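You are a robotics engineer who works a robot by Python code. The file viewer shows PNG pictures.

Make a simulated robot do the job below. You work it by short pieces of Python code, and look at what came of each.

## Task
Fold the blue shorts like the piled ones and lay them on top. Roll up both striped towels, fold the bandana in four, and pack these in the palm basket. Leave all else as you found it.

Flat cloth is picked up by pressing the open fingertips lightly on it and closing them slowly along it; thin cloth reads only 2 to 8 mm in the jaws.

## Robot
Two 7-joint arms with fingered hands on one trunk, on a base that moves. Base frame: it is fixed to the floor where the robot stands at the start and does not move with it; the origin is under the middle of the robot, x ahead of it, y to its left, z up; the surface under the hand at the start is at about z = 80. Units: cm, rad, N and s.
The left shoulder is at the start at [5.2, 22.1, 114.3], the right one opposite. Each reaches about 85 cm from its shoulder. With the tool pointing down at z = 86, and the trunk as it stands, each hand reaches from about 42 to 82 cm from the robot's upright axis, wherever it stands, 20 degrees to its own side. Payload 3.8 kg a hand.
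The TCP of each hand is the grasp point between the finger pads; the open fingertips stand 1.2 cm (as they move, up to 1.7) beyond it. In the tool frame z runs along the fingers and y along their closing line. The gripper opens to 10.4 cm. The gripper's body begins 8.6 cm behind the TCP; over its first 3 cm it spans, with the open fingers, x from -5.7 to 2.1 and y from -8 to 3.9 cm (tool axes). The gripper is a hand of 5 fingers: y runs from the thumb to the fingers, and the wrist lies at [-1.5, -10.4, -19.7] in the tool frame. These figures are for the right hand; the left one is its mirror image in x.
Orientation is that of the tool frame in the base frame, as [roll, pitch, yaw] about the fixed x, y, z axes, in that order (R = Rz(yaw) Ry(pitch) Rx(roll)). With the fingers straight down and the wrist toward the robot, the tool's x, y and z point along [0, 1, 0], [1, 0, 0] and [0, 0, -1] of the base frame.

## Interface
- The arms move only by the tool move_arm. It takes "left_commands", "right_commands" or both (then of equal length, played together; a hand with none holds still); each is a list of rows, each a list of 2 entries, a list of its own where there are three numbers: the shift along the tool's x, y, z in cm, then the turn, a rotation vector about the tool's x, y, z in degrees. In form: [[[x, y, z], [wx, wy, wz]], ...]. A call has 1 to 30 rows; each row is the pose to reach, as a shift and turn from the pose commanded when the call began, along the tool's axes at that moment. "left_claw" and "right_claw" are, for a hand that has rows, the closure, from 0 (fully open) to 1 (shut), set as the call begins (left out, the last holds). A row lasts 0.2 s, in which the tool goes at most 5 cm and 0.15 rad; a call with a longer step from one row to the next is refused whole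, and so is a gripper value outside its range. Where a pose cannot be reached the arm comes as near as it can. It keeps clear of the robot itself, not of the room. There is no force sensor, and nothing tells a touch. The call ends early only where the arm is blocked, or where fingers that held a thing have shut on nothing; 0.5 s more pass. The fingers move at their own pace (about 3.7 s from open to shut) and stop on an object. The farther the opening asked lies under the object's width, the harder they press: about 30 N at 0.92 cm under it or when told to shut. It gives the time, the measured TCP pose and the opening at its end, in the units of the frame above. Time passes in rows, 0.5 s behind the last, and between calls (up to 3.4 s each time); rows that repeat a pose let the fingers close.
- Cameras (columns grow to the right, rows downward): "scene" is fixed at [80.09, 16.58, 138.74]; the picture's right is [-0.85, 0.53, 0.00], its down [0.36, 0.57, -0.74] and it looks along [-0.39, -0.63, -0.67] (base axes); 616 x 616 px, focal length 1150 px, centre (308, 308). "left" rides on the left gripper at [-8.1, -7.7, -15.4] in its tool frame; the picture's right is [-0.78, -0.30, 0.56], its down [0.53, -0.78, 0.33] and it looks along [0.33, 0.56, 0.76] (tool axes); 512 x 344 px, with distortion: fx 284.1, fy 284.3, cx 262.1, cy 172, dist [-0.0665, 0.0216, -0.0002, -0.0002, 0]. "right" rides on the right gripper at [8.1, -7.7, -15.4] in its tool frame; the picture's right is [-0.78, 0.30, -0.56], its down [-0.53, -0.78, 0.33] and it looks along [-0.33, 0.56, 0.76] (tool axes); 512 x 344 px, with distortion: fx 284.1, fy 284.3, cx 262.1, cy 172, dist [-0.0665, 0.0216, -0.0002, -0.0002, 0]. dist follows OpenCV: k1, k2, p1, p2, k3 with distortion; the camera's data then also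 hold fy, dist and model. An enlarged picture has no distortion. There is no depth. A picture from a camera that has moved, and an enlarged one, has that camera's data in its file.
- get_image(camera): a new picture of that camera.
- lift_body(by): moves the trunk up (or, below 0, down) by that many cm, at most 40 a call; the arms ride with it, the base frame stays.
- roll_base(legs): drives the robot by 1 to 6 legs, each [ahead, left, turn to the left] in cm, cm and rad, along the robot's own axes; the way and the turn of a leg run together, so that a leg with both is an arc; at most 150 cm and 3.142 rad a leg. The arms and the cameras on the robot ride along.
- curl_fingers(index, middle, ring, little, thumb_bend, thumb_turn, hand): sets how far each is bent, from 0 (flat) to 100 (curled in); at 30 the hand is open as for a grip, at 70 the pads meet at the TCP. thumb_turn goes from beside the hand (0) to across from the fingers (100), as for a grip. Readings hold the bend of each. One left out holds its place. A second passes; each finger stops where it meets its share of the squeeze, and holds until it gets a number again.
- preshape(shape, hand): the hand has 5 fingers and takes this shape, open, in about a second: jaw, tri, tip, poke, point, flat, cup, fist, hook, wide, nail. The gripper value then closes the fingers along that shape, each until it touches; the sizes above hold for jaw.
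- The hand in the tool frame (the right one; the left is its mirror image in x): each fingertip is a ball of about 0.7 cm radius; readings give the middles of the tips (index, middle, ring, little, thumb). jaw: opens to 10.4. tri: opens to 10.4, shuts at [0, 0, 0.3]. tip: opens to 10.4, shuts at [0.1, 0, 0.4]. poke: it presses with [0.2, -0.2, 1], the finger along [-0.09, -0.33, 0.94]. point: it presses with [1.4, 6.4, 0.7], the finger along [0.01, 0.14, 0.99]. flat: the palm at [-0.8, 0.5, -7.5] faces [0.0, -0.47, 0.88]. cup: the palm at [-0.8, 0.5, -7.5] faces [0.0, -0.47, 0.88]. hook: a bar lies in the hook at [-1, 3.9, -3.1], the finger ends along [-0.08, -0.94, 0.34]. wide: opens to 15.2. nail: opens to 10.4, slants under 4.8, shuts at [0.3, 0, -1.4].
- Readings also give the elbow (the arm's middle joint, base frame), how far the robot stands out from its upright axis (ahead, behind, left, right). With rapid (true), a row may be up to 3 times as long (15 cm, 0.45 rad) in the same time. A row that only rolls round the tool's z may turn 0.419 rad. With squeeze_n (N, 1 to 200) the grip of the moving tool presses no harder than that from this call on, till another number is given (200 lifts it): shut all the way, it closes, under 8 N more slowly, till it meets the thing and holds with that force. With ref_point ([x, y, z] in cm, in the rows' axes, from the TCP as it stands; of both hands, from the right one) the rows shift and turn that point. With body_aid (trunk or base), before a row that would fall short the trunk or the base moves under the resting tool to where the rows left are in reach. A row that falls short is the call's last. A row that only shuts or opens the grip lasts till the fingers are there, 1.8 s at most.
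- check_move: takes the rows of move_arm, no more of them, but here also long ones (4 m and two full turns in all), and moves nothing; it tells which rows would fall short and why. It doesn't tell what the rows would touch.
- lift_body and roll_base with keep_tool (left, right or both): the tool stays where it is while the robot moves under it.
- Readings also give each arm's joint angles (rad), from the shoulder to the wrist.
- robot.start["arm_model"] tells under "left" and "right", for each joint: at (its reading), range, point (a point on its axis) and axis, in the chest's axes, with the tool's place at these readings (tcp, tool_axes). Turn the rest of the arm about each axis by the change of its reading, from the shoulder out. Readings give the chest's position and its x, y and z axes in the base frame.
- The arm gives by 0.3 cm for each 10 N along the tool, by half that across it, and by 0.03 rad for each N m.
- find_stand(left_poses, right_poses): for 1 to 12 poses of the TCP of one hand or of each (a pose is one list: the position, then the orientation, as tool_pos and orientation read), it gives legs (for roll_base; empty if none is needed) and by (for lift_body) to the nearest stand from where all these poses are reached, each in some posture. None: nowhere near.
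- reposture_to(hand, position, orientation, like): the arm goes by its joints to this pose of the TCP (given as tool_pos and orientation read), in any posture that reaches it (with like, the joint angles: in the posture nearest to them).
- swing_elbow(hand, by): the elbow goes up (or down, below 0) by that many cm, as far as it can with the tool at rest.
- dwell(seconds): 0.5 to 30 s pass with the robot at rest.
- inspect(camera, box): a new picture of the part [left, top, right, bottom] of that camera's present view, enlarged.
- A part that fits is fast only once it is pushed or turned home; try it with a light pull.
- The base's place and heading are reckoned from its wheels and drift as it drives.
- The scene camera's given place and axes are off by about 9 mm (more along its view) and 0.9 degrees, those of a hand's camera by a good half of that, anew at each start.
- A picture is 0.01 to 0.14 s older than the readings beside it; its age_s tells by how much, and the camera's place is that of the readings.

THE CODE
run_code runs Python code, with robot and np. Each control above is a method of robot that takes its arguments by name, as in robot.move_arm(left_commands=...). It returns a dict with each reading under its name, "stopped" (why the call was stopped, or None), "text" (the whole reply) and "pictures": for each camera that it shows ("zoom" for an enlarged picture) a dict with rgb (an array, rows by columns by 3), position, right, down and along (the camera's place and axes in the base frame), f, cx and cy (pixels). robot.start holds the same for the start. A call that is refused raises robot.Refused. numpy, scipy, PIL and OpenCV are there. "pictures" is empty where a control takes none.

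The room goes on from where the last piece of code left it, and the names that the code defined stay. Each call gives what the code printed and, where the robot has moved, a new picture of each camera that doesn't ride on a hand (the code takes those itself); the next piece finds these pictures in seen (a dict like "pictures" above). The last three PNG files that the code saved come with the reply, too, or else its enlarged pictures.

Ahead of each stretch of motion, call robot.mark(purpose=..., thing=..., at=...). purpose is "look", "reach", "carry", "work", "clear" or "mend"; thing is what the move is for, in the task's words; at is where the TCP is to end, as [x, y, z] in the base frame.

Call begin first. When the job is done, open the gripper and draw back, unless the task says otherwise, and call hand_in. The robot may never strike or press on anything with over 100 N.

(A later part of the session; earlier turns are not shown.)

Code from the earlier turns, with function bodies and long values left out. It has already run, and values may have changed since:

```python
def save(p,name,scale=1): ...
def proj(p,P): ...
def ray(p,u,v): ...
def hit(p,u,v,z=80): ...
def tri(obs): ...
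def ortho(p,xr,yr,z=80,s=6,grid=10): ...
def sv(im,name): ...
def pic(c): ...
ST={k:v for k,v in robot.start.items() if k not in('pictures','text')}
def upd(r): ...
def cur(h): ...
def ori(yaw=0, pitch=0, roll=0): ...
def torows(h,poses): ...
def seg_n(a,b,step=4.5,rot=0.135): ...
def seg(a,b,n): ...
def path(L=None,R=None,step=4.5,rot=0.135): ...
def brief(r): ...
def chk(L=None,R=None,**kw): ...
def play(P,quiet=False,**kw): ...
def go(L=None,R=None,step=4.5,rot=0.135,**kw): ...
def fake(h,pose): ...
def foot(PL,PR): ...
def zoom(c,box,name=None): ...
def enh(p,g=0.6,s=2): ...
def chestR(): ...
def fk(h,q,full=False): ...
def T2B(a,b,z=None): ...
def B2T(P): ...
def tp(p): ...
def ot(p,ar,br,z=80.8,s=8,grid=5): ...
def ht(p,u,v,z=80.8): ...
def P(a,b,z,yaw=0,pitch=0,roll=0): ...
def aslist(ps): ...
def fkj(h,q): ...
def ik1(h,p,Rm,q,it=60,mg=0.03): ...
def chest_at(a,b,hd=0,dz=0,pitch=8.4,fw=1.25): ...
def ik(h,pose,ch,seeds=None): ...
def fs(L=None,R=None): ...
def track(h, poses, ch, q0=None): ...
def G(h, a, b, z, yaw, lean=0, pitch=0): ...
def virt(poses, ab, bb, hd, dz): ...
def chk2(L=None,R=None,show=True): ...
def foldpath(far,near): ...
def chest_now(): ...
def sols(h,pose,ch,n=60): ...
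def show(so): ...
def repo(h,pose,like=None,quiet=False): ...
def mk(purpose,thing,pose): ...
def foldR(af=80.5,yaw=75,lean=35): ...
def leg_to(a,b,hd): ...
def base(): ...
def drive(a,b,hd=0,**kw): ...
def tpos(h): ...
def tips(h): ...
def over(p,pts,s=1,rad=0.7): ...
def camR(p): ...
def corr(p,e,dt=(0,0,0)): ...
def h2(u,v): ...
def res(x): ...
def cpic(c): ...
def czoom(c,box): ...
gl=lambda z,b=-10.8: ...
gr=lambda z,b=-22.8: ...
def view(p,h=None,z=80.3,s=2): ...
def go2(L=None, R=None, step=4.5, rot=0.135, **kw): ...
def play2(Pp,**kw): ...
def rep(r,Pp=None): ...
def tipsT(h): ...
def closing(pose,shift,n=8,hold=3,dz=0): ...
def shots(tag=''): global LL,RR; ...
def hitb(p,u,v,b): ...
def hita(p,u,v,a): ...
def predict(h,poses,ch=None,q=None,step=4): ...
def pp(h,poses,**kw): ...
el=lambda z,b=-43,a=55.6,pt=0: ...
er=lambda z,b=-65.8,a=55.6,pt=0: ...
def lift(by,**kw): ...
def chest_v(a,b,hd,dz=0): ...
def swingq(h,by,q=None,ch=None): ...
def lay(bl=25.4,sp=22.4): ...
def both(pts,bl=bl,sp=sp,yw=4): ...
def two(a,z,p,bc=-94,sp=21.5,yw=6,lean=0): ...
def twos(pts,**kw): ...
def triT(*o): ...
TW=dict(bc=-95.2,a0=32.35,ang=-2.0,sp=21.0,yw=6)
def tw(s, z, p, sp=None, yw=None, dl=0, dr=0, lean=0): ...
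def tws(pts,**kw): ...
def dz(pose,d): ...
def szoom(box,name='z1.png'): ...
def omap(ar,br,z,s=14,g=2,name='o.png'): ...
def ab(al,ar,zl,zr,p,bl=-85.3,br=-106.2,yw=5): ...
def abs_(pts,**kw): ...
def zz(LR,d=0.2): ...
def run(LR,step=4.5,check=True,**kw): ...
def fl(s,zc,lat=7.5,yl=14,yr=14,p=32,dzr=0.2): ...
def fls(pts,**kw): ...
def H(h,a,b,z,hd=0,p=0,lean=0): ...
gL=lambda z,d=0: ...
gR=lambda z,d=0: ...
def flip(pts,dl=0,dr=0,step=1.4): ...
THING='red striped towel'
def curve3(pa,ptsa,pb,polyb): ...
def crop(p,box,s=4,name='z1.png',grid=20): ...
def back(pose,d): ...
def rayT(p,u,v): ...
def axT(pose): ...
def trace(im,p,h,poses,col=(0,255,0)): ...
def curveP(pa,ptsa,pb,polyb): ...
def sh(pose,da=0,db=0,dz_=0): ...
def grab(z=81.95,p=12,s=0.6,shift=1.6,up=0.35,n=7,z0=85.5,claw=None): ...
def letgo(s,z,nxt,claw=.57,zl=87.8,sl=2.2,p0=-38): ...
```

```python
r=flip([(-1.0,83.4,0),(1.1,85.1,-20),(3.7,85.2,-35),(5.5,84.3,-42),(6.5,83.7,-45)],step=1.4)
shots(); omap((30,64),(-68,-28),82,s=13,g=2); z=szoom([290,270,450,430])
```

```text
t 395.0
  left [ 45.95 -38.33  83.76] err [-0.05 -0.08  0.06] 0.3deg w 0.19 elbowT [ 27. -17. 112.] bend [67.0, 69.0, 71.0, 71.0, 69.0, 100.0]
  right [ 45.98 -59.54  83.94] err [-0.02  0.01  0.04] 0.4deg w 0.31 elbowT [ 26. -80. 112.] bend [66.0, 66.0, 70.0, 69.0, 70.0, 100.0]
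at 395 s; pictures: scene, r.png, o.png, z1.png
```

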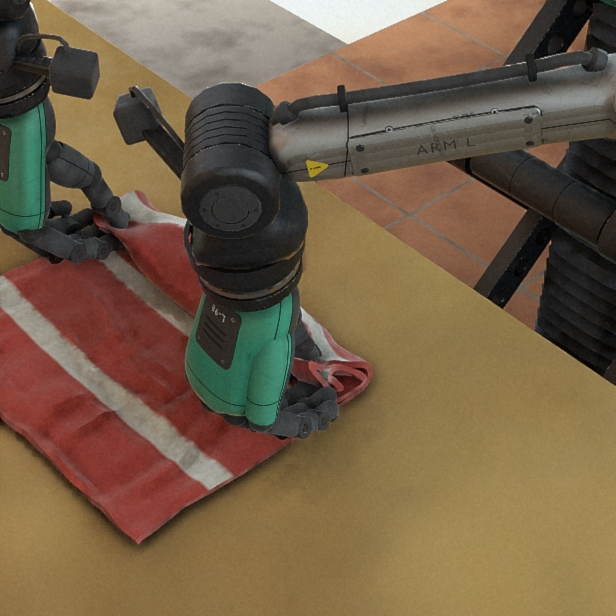

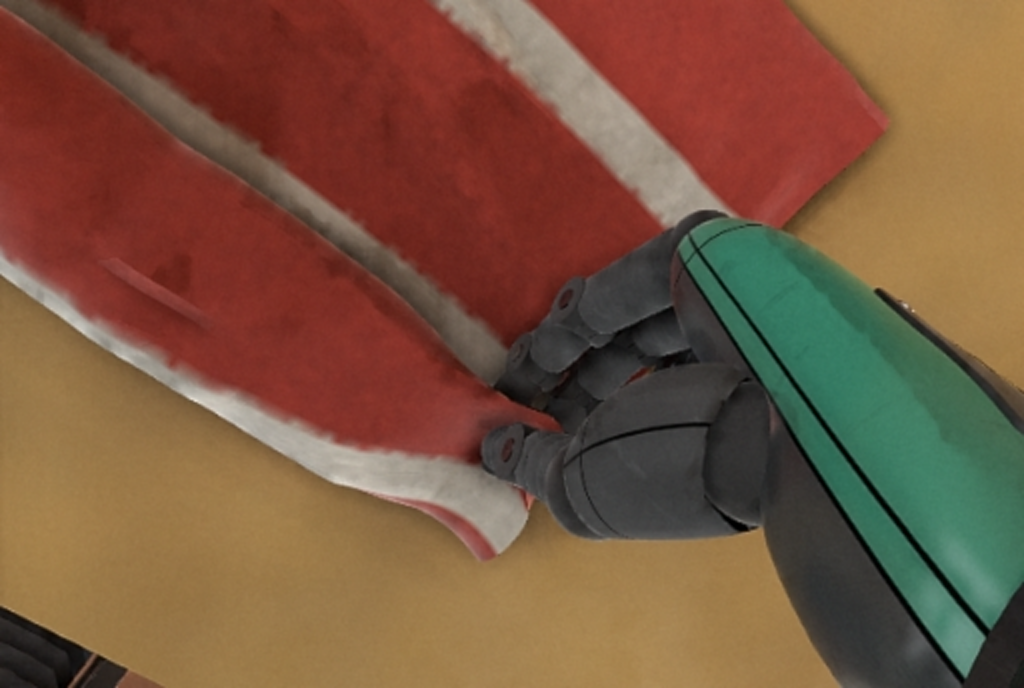

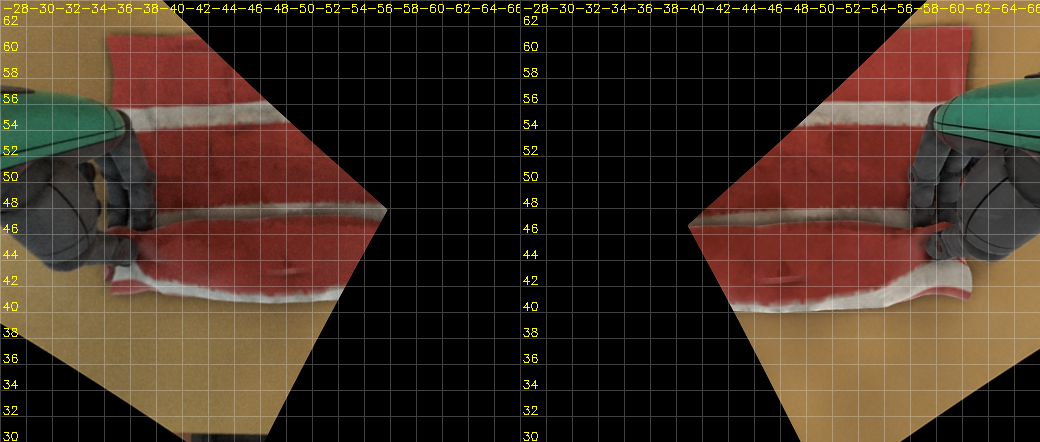

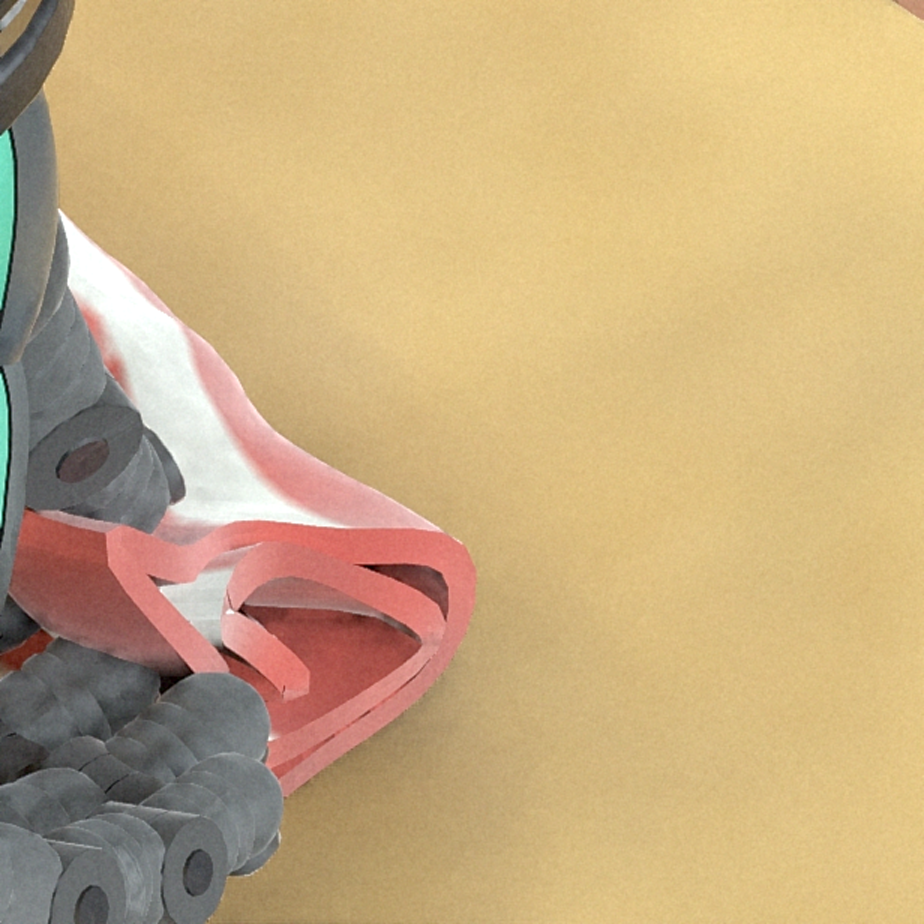

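```python
r=letgo(6.5,83.7,dict(a0=42,ang=0,bc=-48.9),zl=88.2)
shots(); omap((30,70),(-68,-28),82.2,s=12,g=2); z=szoom([270,300,410,440])
```

```text
t 398.1
  left [ 44.17 -38.27  88.23] err [-0.03 -0.02  0.03] 0.4deg w 4.49 elbowT [ 21.  -6. 114.] bend [53.0, 53.0, 53.0, 53.0, 53.0, 100.0]
  right [ 44.22 -59.62  88.36] err [ 0.02 -0.07 -0.04] 0.3deg w 4.44 elbowT [ 19. -91. 115.] bend [53.0, 53.0, 53.0, 53.0, 53.0, 100.0]
at 398 s; pictures: scene, r.png, o.png, z1.png
```

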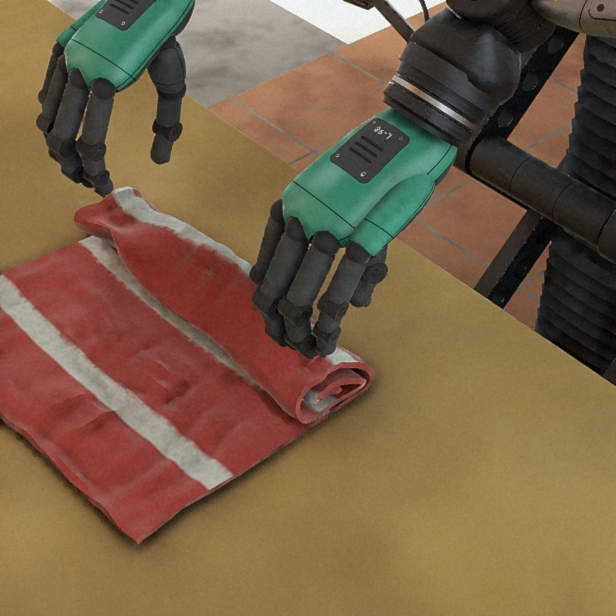

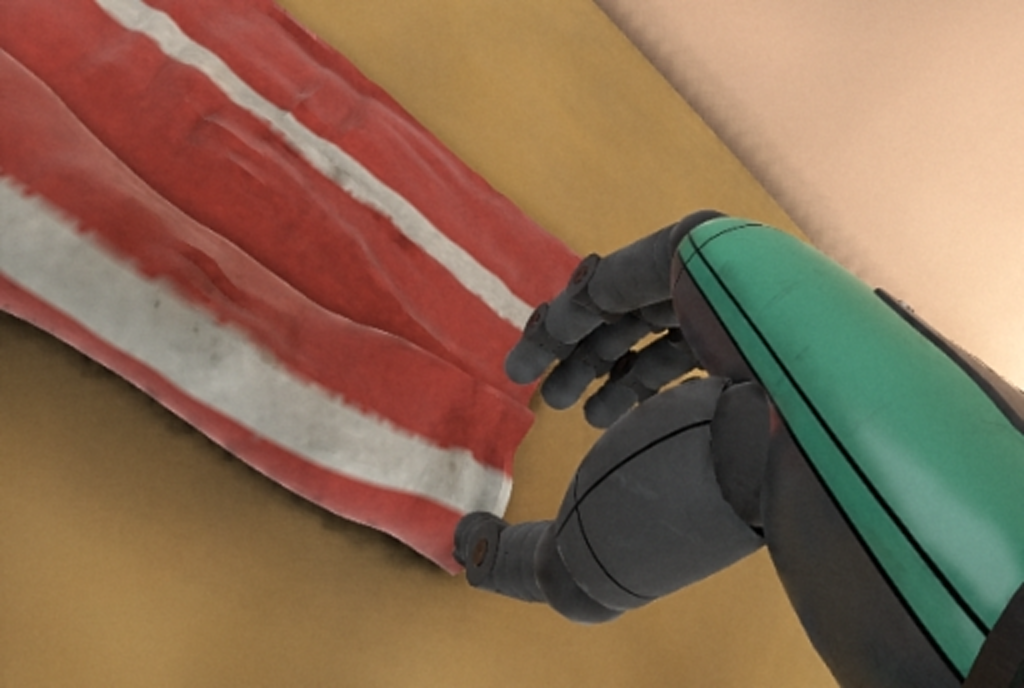

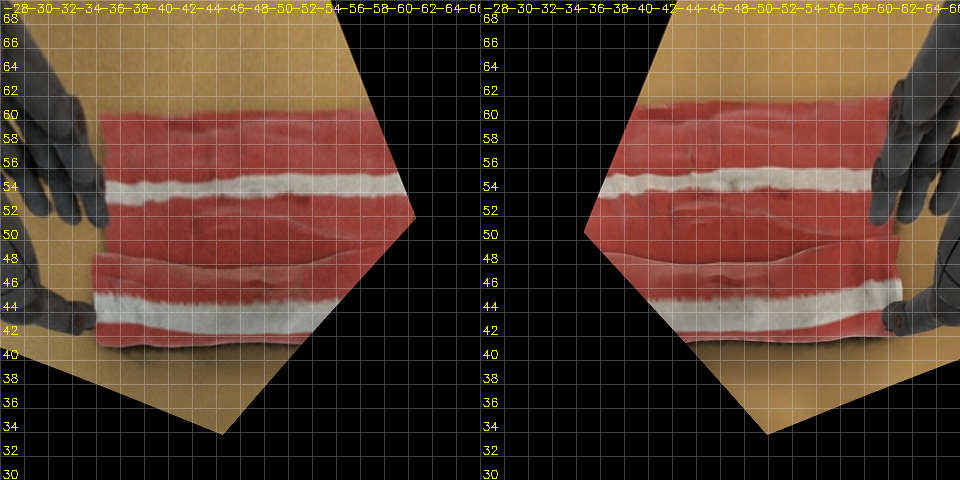

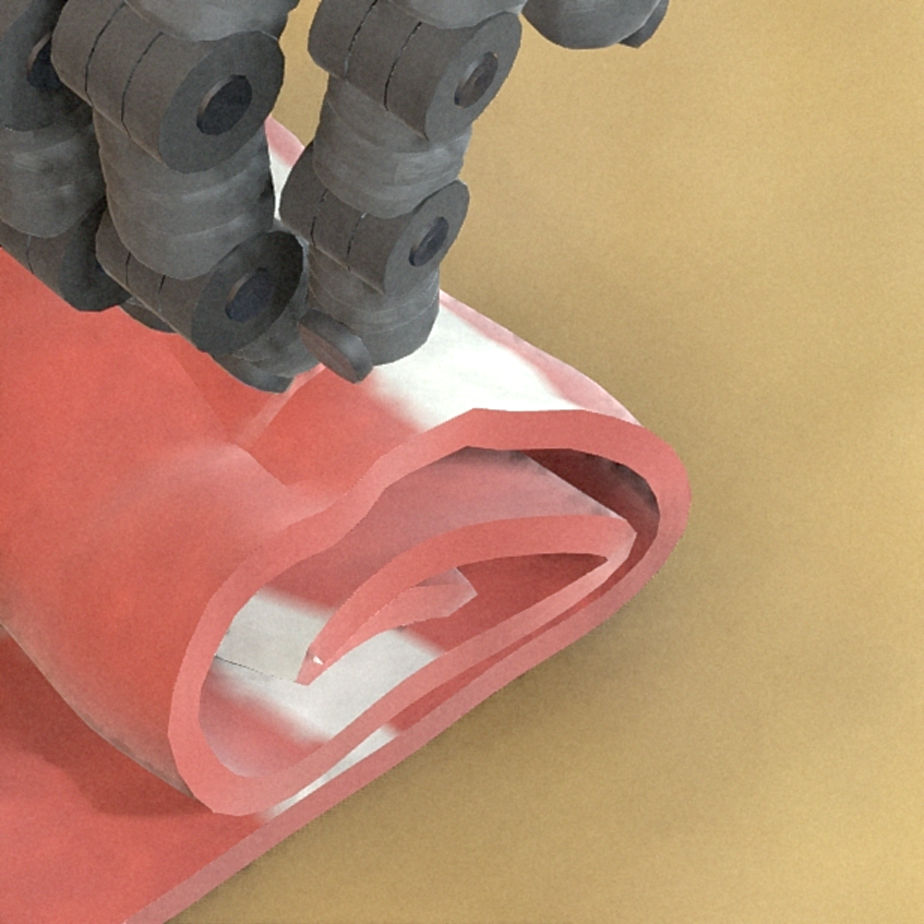

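```python
TW.update(a0=41.6,ang=1.2,bc=-49.0)
r=grab(z=81.9,p=11,s=1.25,shift=1.7,up=0.35,n=8,z0=86.2)
shots()
```

```text
t 399.7
  left [ 42.69 -38.42  82.22] err [ 0.06 -0.09  0.32] 0.3deg w 4.51 elbowT [ 21.  -6. 111.] bend [53.0, 53.0, 53.0, 53.0, 53.0, 100.0]
  right [ 43.15 -59.66  82.45] err [ 0.07 -0.04  0.3 ] 0.4deg w 4.49 elbowT [ 18. -91. 112.] bend [52.0, 53.0, 53.0, 53.0, 53.0, 100.0]
t 401.9
  left [ 44.36 -38.55  82.65] err [ 0.04 -0.11  0.4 ] 0.2deg w 1.14 elbowT [ 21.  -7. 111.] bend [66.0, 66.0, 70.0, 70.0, 65.0, 100.0]
  right [ 44.78 -59.36  82.81] err [0.01 0.08 0.31] 0.4deg w 1.24 elbowT [ 19. -90. 112.] bend [65.0, 65.0, 70.0, 70.0, 65.0, 100.0]
at 402 s; pictures: scene, l.png, r.png
```

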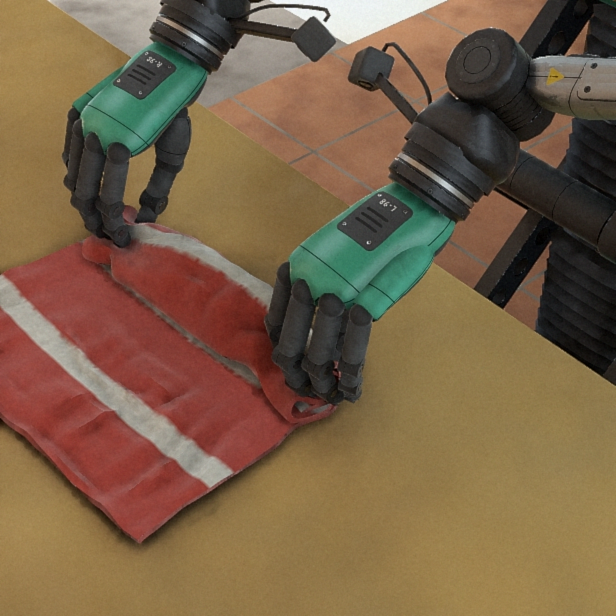

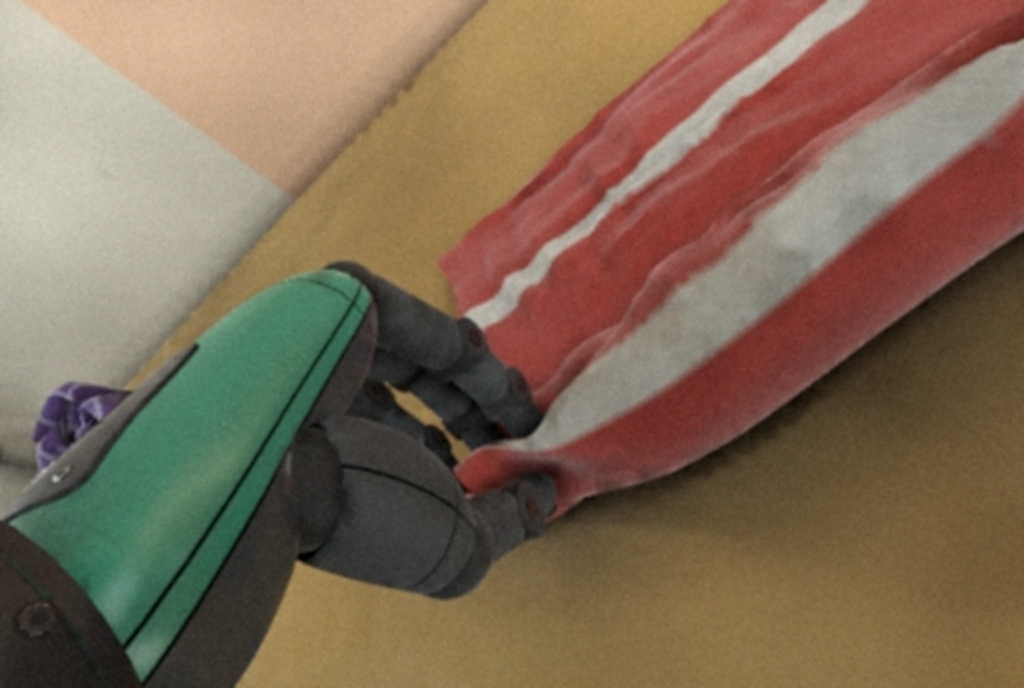

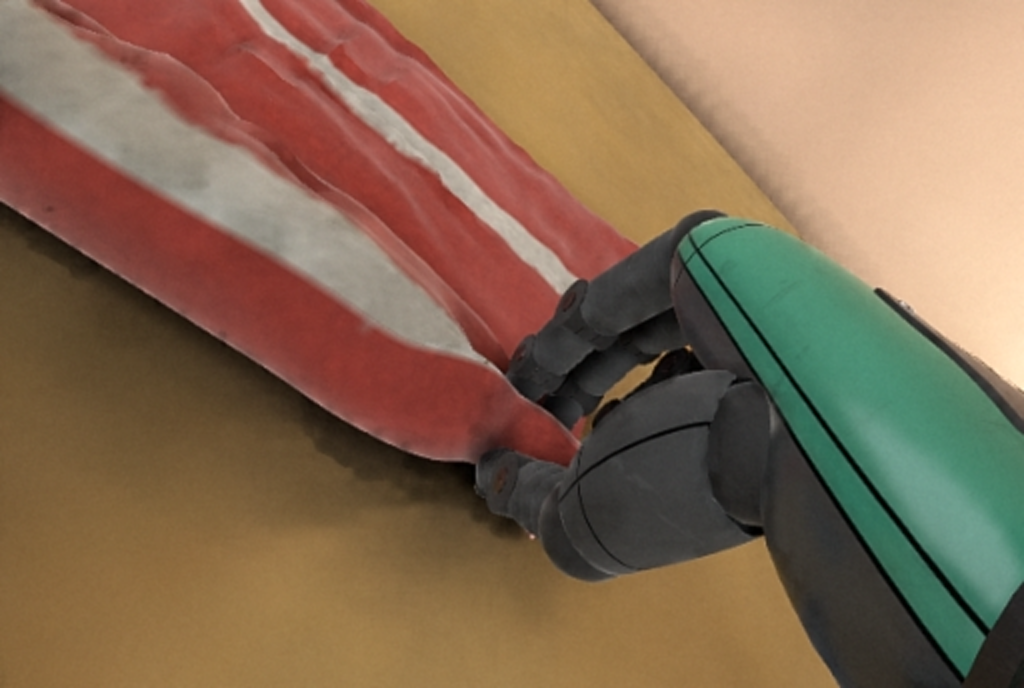

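```python
r=flip([(-1.0,83.6,0),(1.1,85.3,-20),(3.8,85.4,-35),(5.7,84.5,-42),(6.7,83.9,-45)],step=1.4)
r=letgo(6.7,83.9,dict(a0=44.2,ang=1.2,bc=-49.0),zl=88.5)
shots(); omap((30,70),(-68,-28),82.3,s=12,g=2); z=szoom([240,310,390,460])
```

```text
t 405.1
  left [ 48.12 -38.27  83.99] err [ 0.04 -0.06  0.09] 0.3deg w 0.0 elbowT [ 27. -19. 112.] bend [67.0, 68.0, 71.0, 72.0, 68.0, 100.0]
  right [ 48.63 -59.52  84.13] err [ 0.11 -0.01  0.03] 0.2deg w 0.41 elbowT [ 27. -77. 113.] bend [67.0, 68.0, 71.0, 71.0, 68.0, 100.0]
t 408.4
  left [ 46.19 -38.36  88.55] err [ 0.01 -0.05  0.05] 0.4deg w 4.54 elbowT [ 22.  -7. 115.] bend [53.0, 53.0, 53.0, 53.0, 53.0, 100.0]
  right [ 46.65 -59.65  88.69] err [ 0.03 -0.05 -0.01] 0.2deg w 4.49 elbowT [ 20. -90. 117.] bend [53.0, 53.0, 53.0, 53.0, 52.0, 100.0]
at 408 s; pictures: scene, r.png, o.png, z1.png
```

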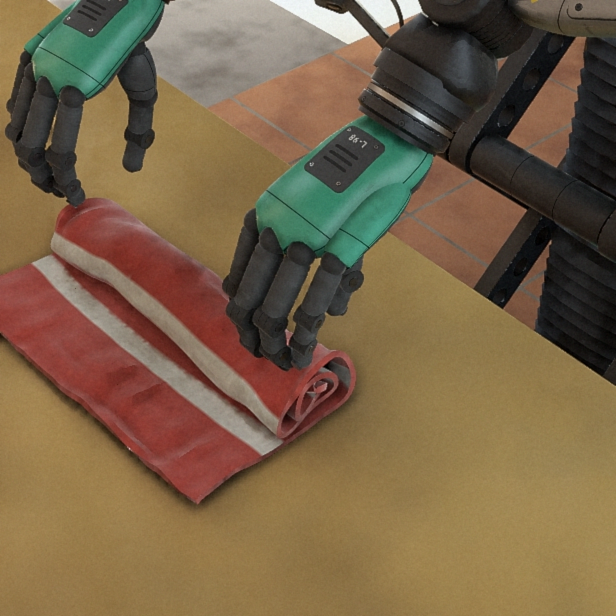

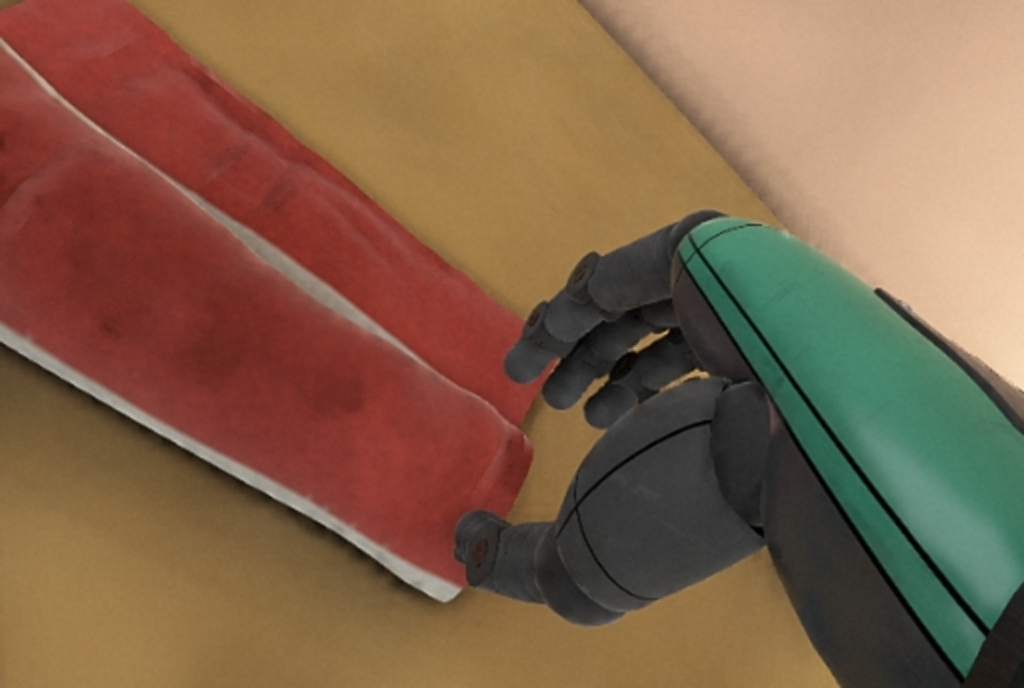

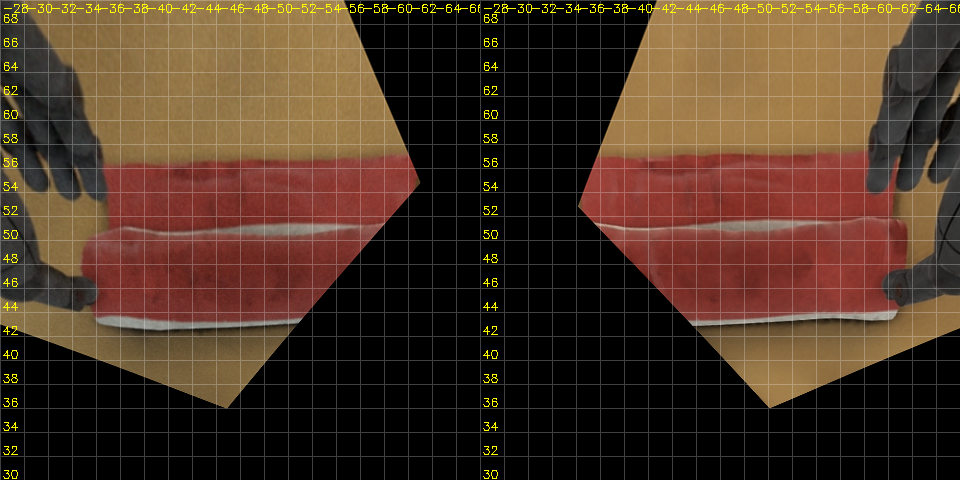

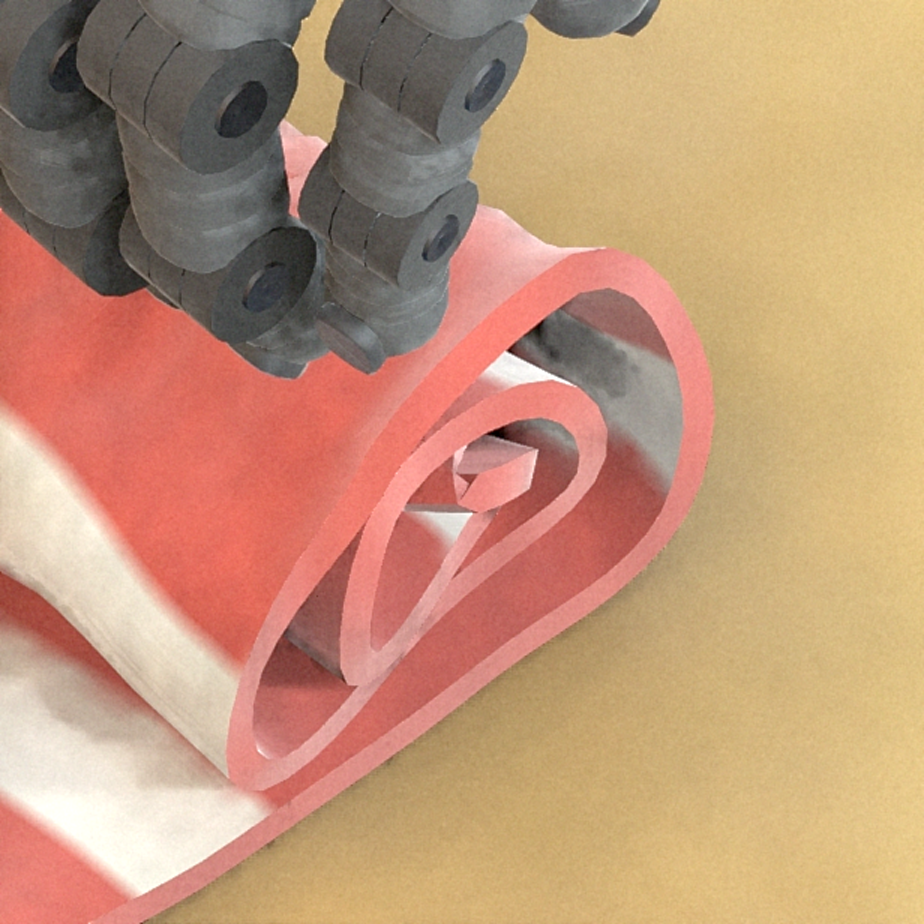

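```python
TW.update(a0=43.1,ang=1.8,bc=-48.9)
r=grab(z=82.05,p=12,s=1.1,shift=1.7,up=0.4,n=8,z0=86.5)
shots()
Ls,Rs=zz(tws([(2.2,84.3,0),(4.3,85.8,-20),(7.2,85.8,-34),(9.3,84.6,-41),(10.4,83.8,-43)])); chk2(Ls,Rs)
```

```text
t 410.3
  left [ 43.9  -38.38  82.52] err [ 0.03 -0.16  0.47] 0.6deg w 4.45 elbowT [ 21.  -7. 112.] bend [53.0, 53.0, 53.0, 53.0, 53.0, 100.0]
  right [ 44.56 -59.5   82.64] err [0.03 0.01 0.34] 0.5deg w 4.57 elbowT [ 19. -90. 113.] bend [52.0, 53.0, 53.0, 53.0, 52.0, 100.0]
t 412.6
  left [ 45.53 -38.43  82.94] err [-0.03 -0.11  0.49] 0.5deg w 0.66 elbowT [ 22.  -7. 112.] bend [64.0, 65.0, 70.0, 70.0, 70.0, 100.0]
  right [ 46.21 -59.22  83.14] err [-0.02  0.09  0.44] 0.4deg w 0.78 elbowT [ 20. -90. 113.] bend [68.0, 69.0, 70.0, 70.0, 66.0, 100.0]
right hand would fall short: row 5 (row 5: the arm is stretched; short by 0.5 cm and 0.017 rad; the last pose is in reach with the trunk moved by -15.0 cm; with body_aid the robot looks for a place from which the rows are in reach)
at 413 s; pictures: scene, l.png, r.png
```

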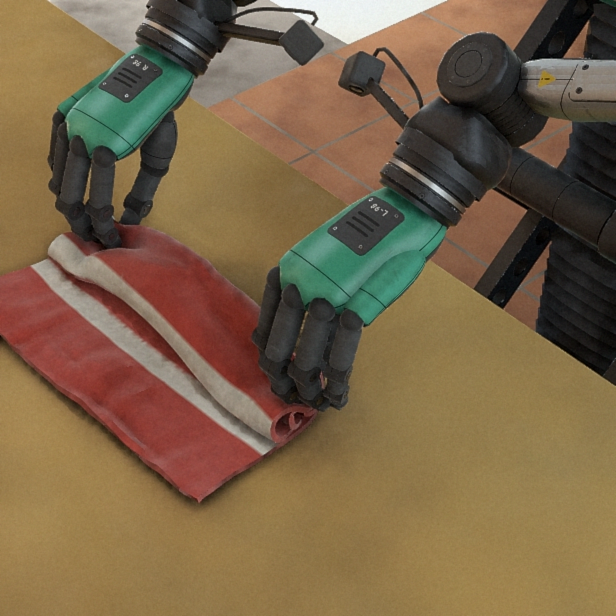

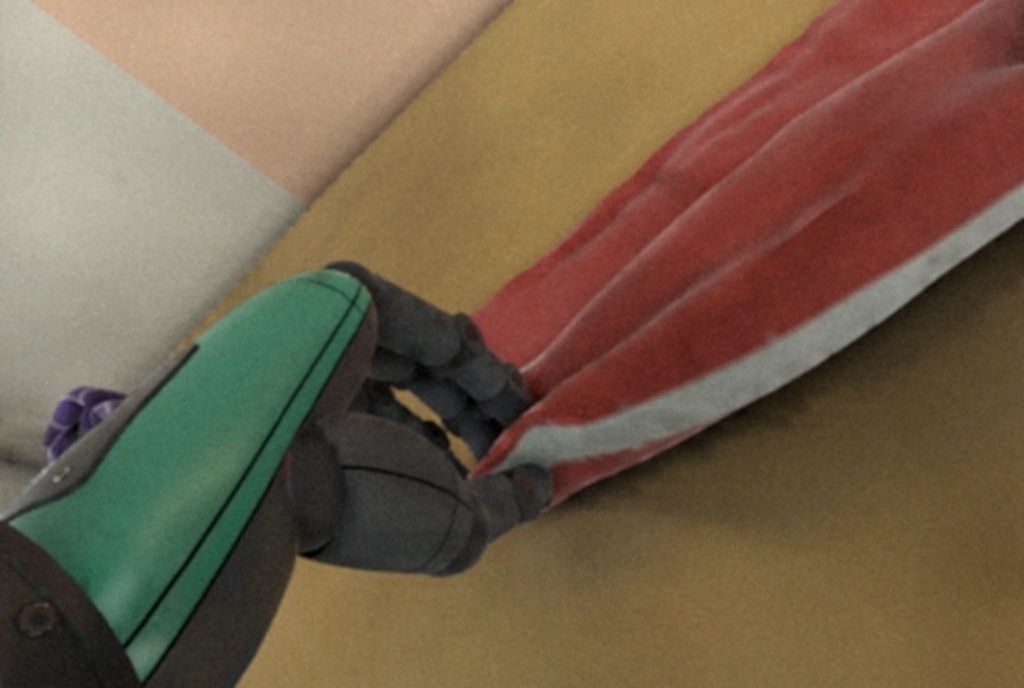

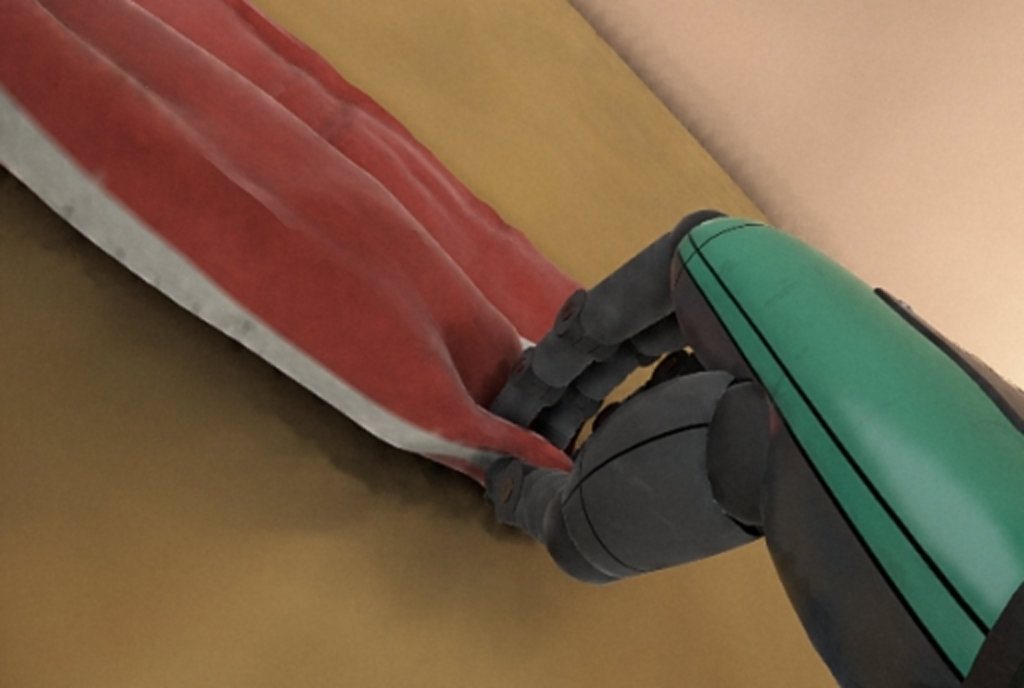

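```python
r=flip([(0.3,83.8,0),(2.4,85.6,-20),(5.3,85.8,-35),(7.4,84.7,-42),(8.6,83.9,-44)],step=1.4)
r=letgo(8.6,83.9,dict(a0=48,ang=1.8,bc=-48.8),zl=89)
shots(); omap((36,66),(-68,-28),82.3,s=12,g=2); z=szoom([190,330,350,490])
```

```text
t 415.8
  left [ 51.39 -38.07  84.01] err [ 0.03 -0.08  0.11] 0.2deg w 0.61 elbowT [ 28. -22. 112.] bend [66.0, 66.0, 70.0, 70.0, 71.0, 100.0]
  right [ 52.12 -59.33  84.13] err [ 0.09 -0.06  0.03] 0.3deg w 0.0 elbowT [ 28. -71. 112.] bend [69.0, 70.0, 71.0, 72.0, 68.0, 100.0]
t 419.1
  left [ 49.87 -38.17  89.11] err [ 0.01 -0.09  0.11] 0.4deg w 4.52 elbowT [ 23.  -8. 117.] bend [52.0, 53.0, 53.0, 53.0, 52.0, 100.0]
  right [ 50.59 -59.48  89.23] err [ 0.06 -0.1   0.03] 0.3deg w 4.57 elbowT [ 21. -88. 119.] bend [53.0, 52.0, 53.0, 53.0, 52.0, 100.0]
at 419 s; pictures: scene, r.png, o.png, z1.png
```

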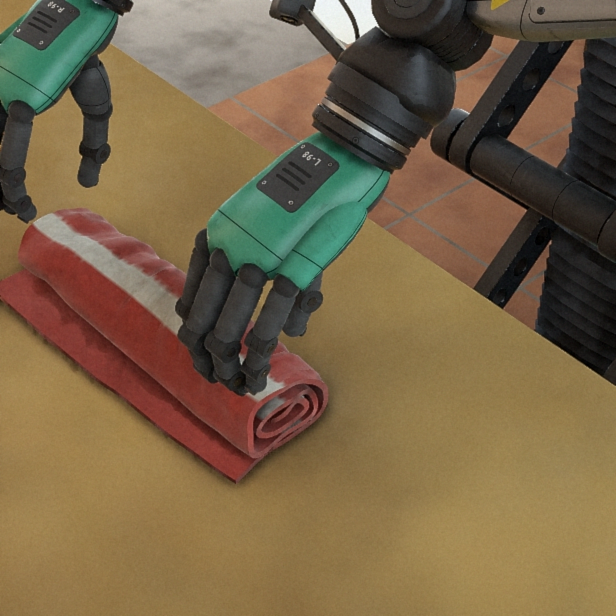

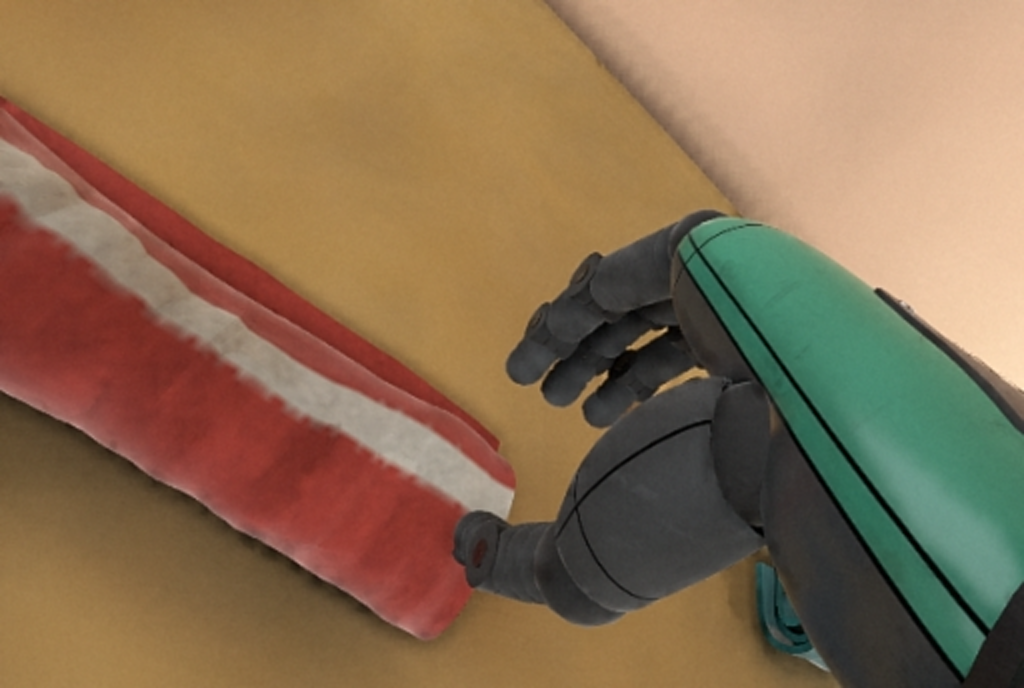

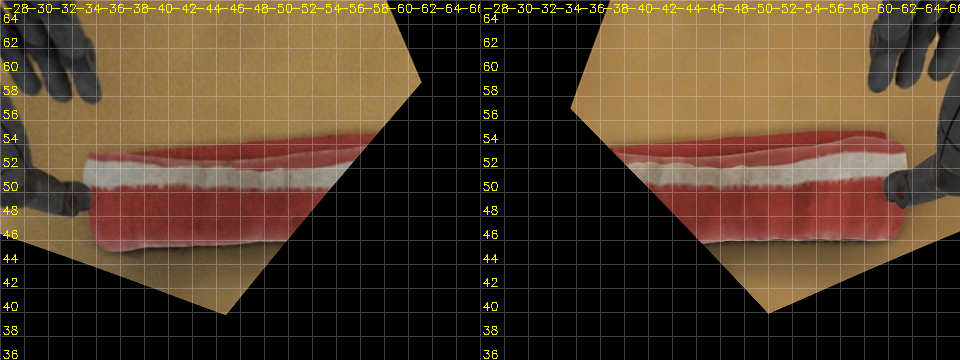

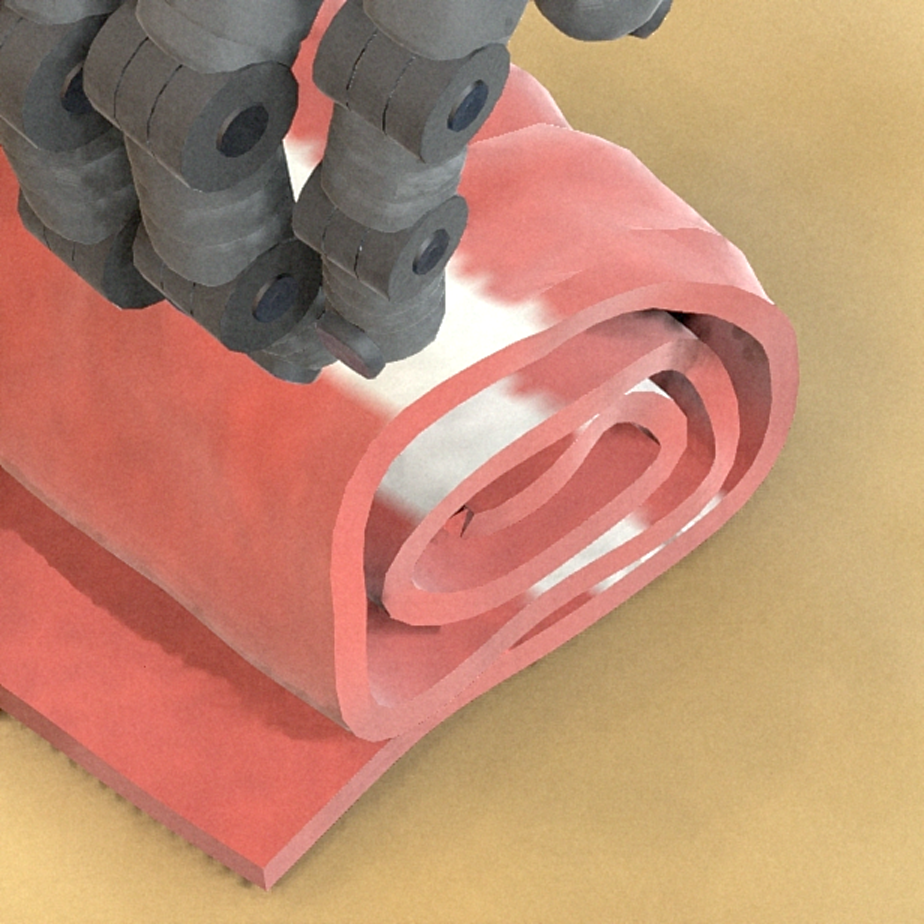

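```python
TW.update(a0=45.7,ang=2.2,bc=-48.9)
r=grab(z=82.15,p=12,s=1.1,shift=1.7,up=0.4,n=8,z0=86.7)
shots()
```

```text
t 420.9
  left [ 46.45 -38.3   82.56] err [ 0.06 -0.08  0.41] 0.5deg w 4.52 elbowT [ 22.  -8. 113.] bend [53.0, 53.0, 53.0, 53.0, 52.0, 100.0]
  right [ 47.27 -59.52  82.88] err [ 0.06 -0.02  0.48] 0.7deg w 4.51 elbowT [ 20. -89. 115.] bend [52.0, 53.0, 53.0, 53.0, 52.0, 100.0]
t 423.3
  left [ 48.09 -38.44  82.97] err [ 0.   -0.13  0.42] 0.4deg w 0.9 elbowT [ 23.  -8. 113.] bend [65.0, 66.0, 70.0, 70.0, 64.0, 100.0]
  right [ 48.92 -59.25  83.24] err [0.03 0.03 0.44] 0.6deg w 1.28 elbowT [ 21. -88. 115.] bend [62.0, 63.0, 67.0, 67.0, 69.0, 100.0]
at 423 s; pictures: scene, l.png, r.png
```

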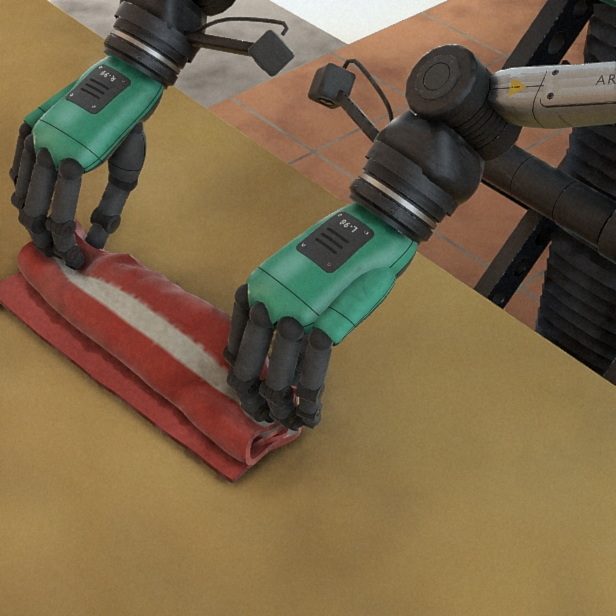

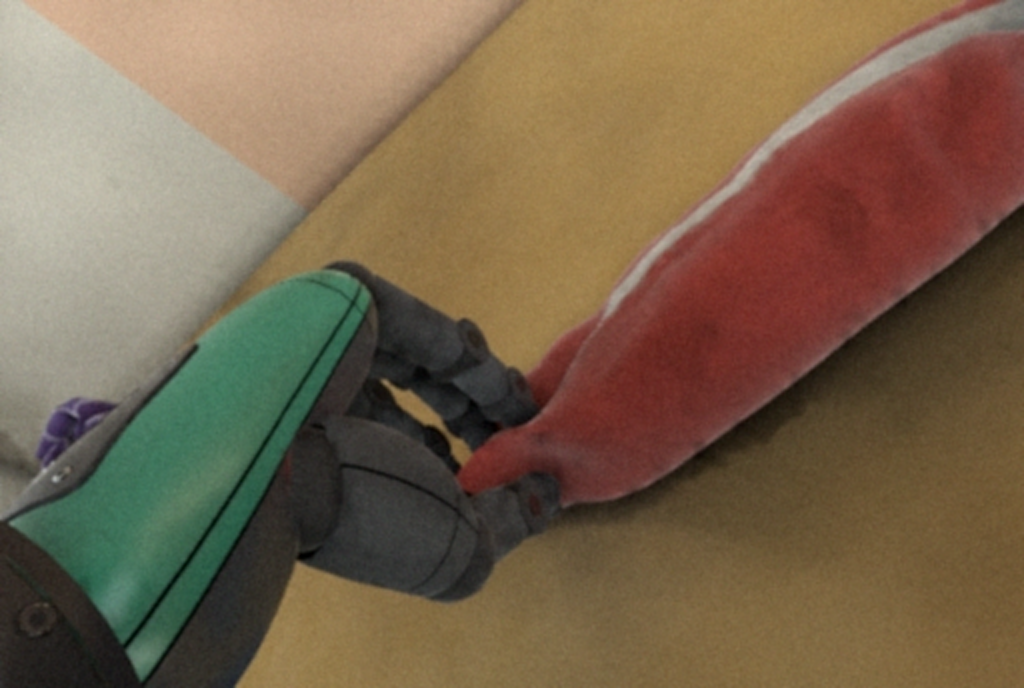

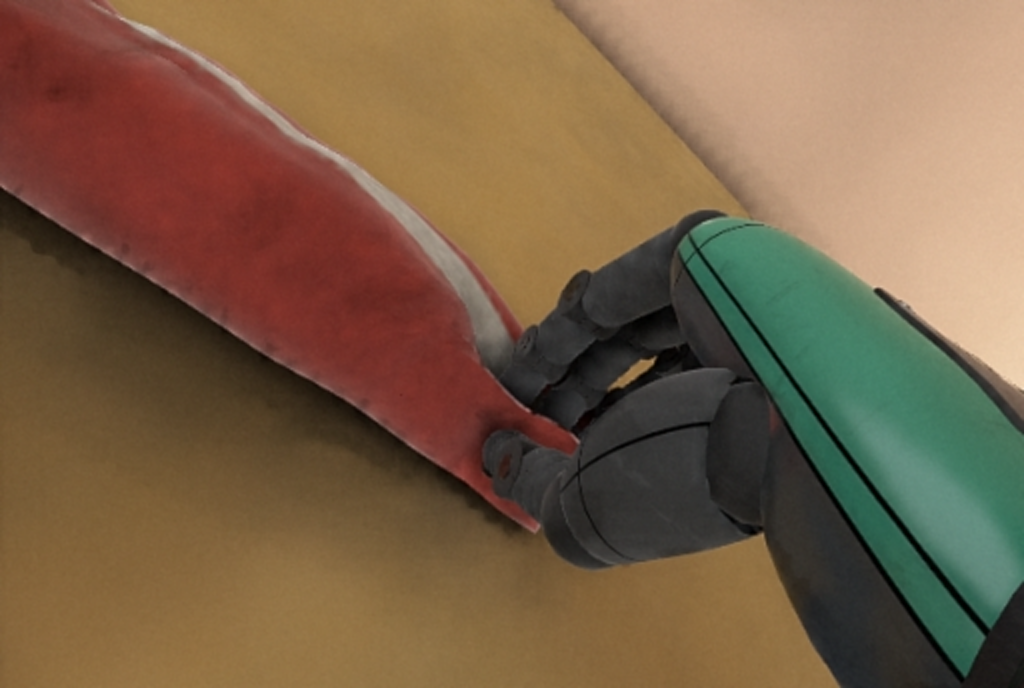

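```python
r=flip([(-3.7,83.8,0),(-1.6,85.6,-20),(1.2,85.8,-35),(3.2,84.8,-42),(4.2,84.1,-44)],step=1.4)
shots(); omap((36,66),(-68,-28),82.3,s=12,g=2); z=szoom([230,300,400,470])
```

```text
t 427.4
  left [ 49.55 -38.14  84.15] err [ 0.07 -0.04  0.05] 0.3deg w 0.0 elbowT [ 28. -20. 113.] bend [64.0, 70.0, 72.0, 72.0, 69.0, 100.0]
  right [ 50.4  -59.44  84.33] err [ 0.1  -0.06  0.03] 0.2deg w 0.77 elbowT [ 27. -74. 114.] bend [65.0, 65.0, 69.0, 70.0, 70.0, 100.0]
at 427 s; pictures: scene, r.png, o.png, z1.png
```

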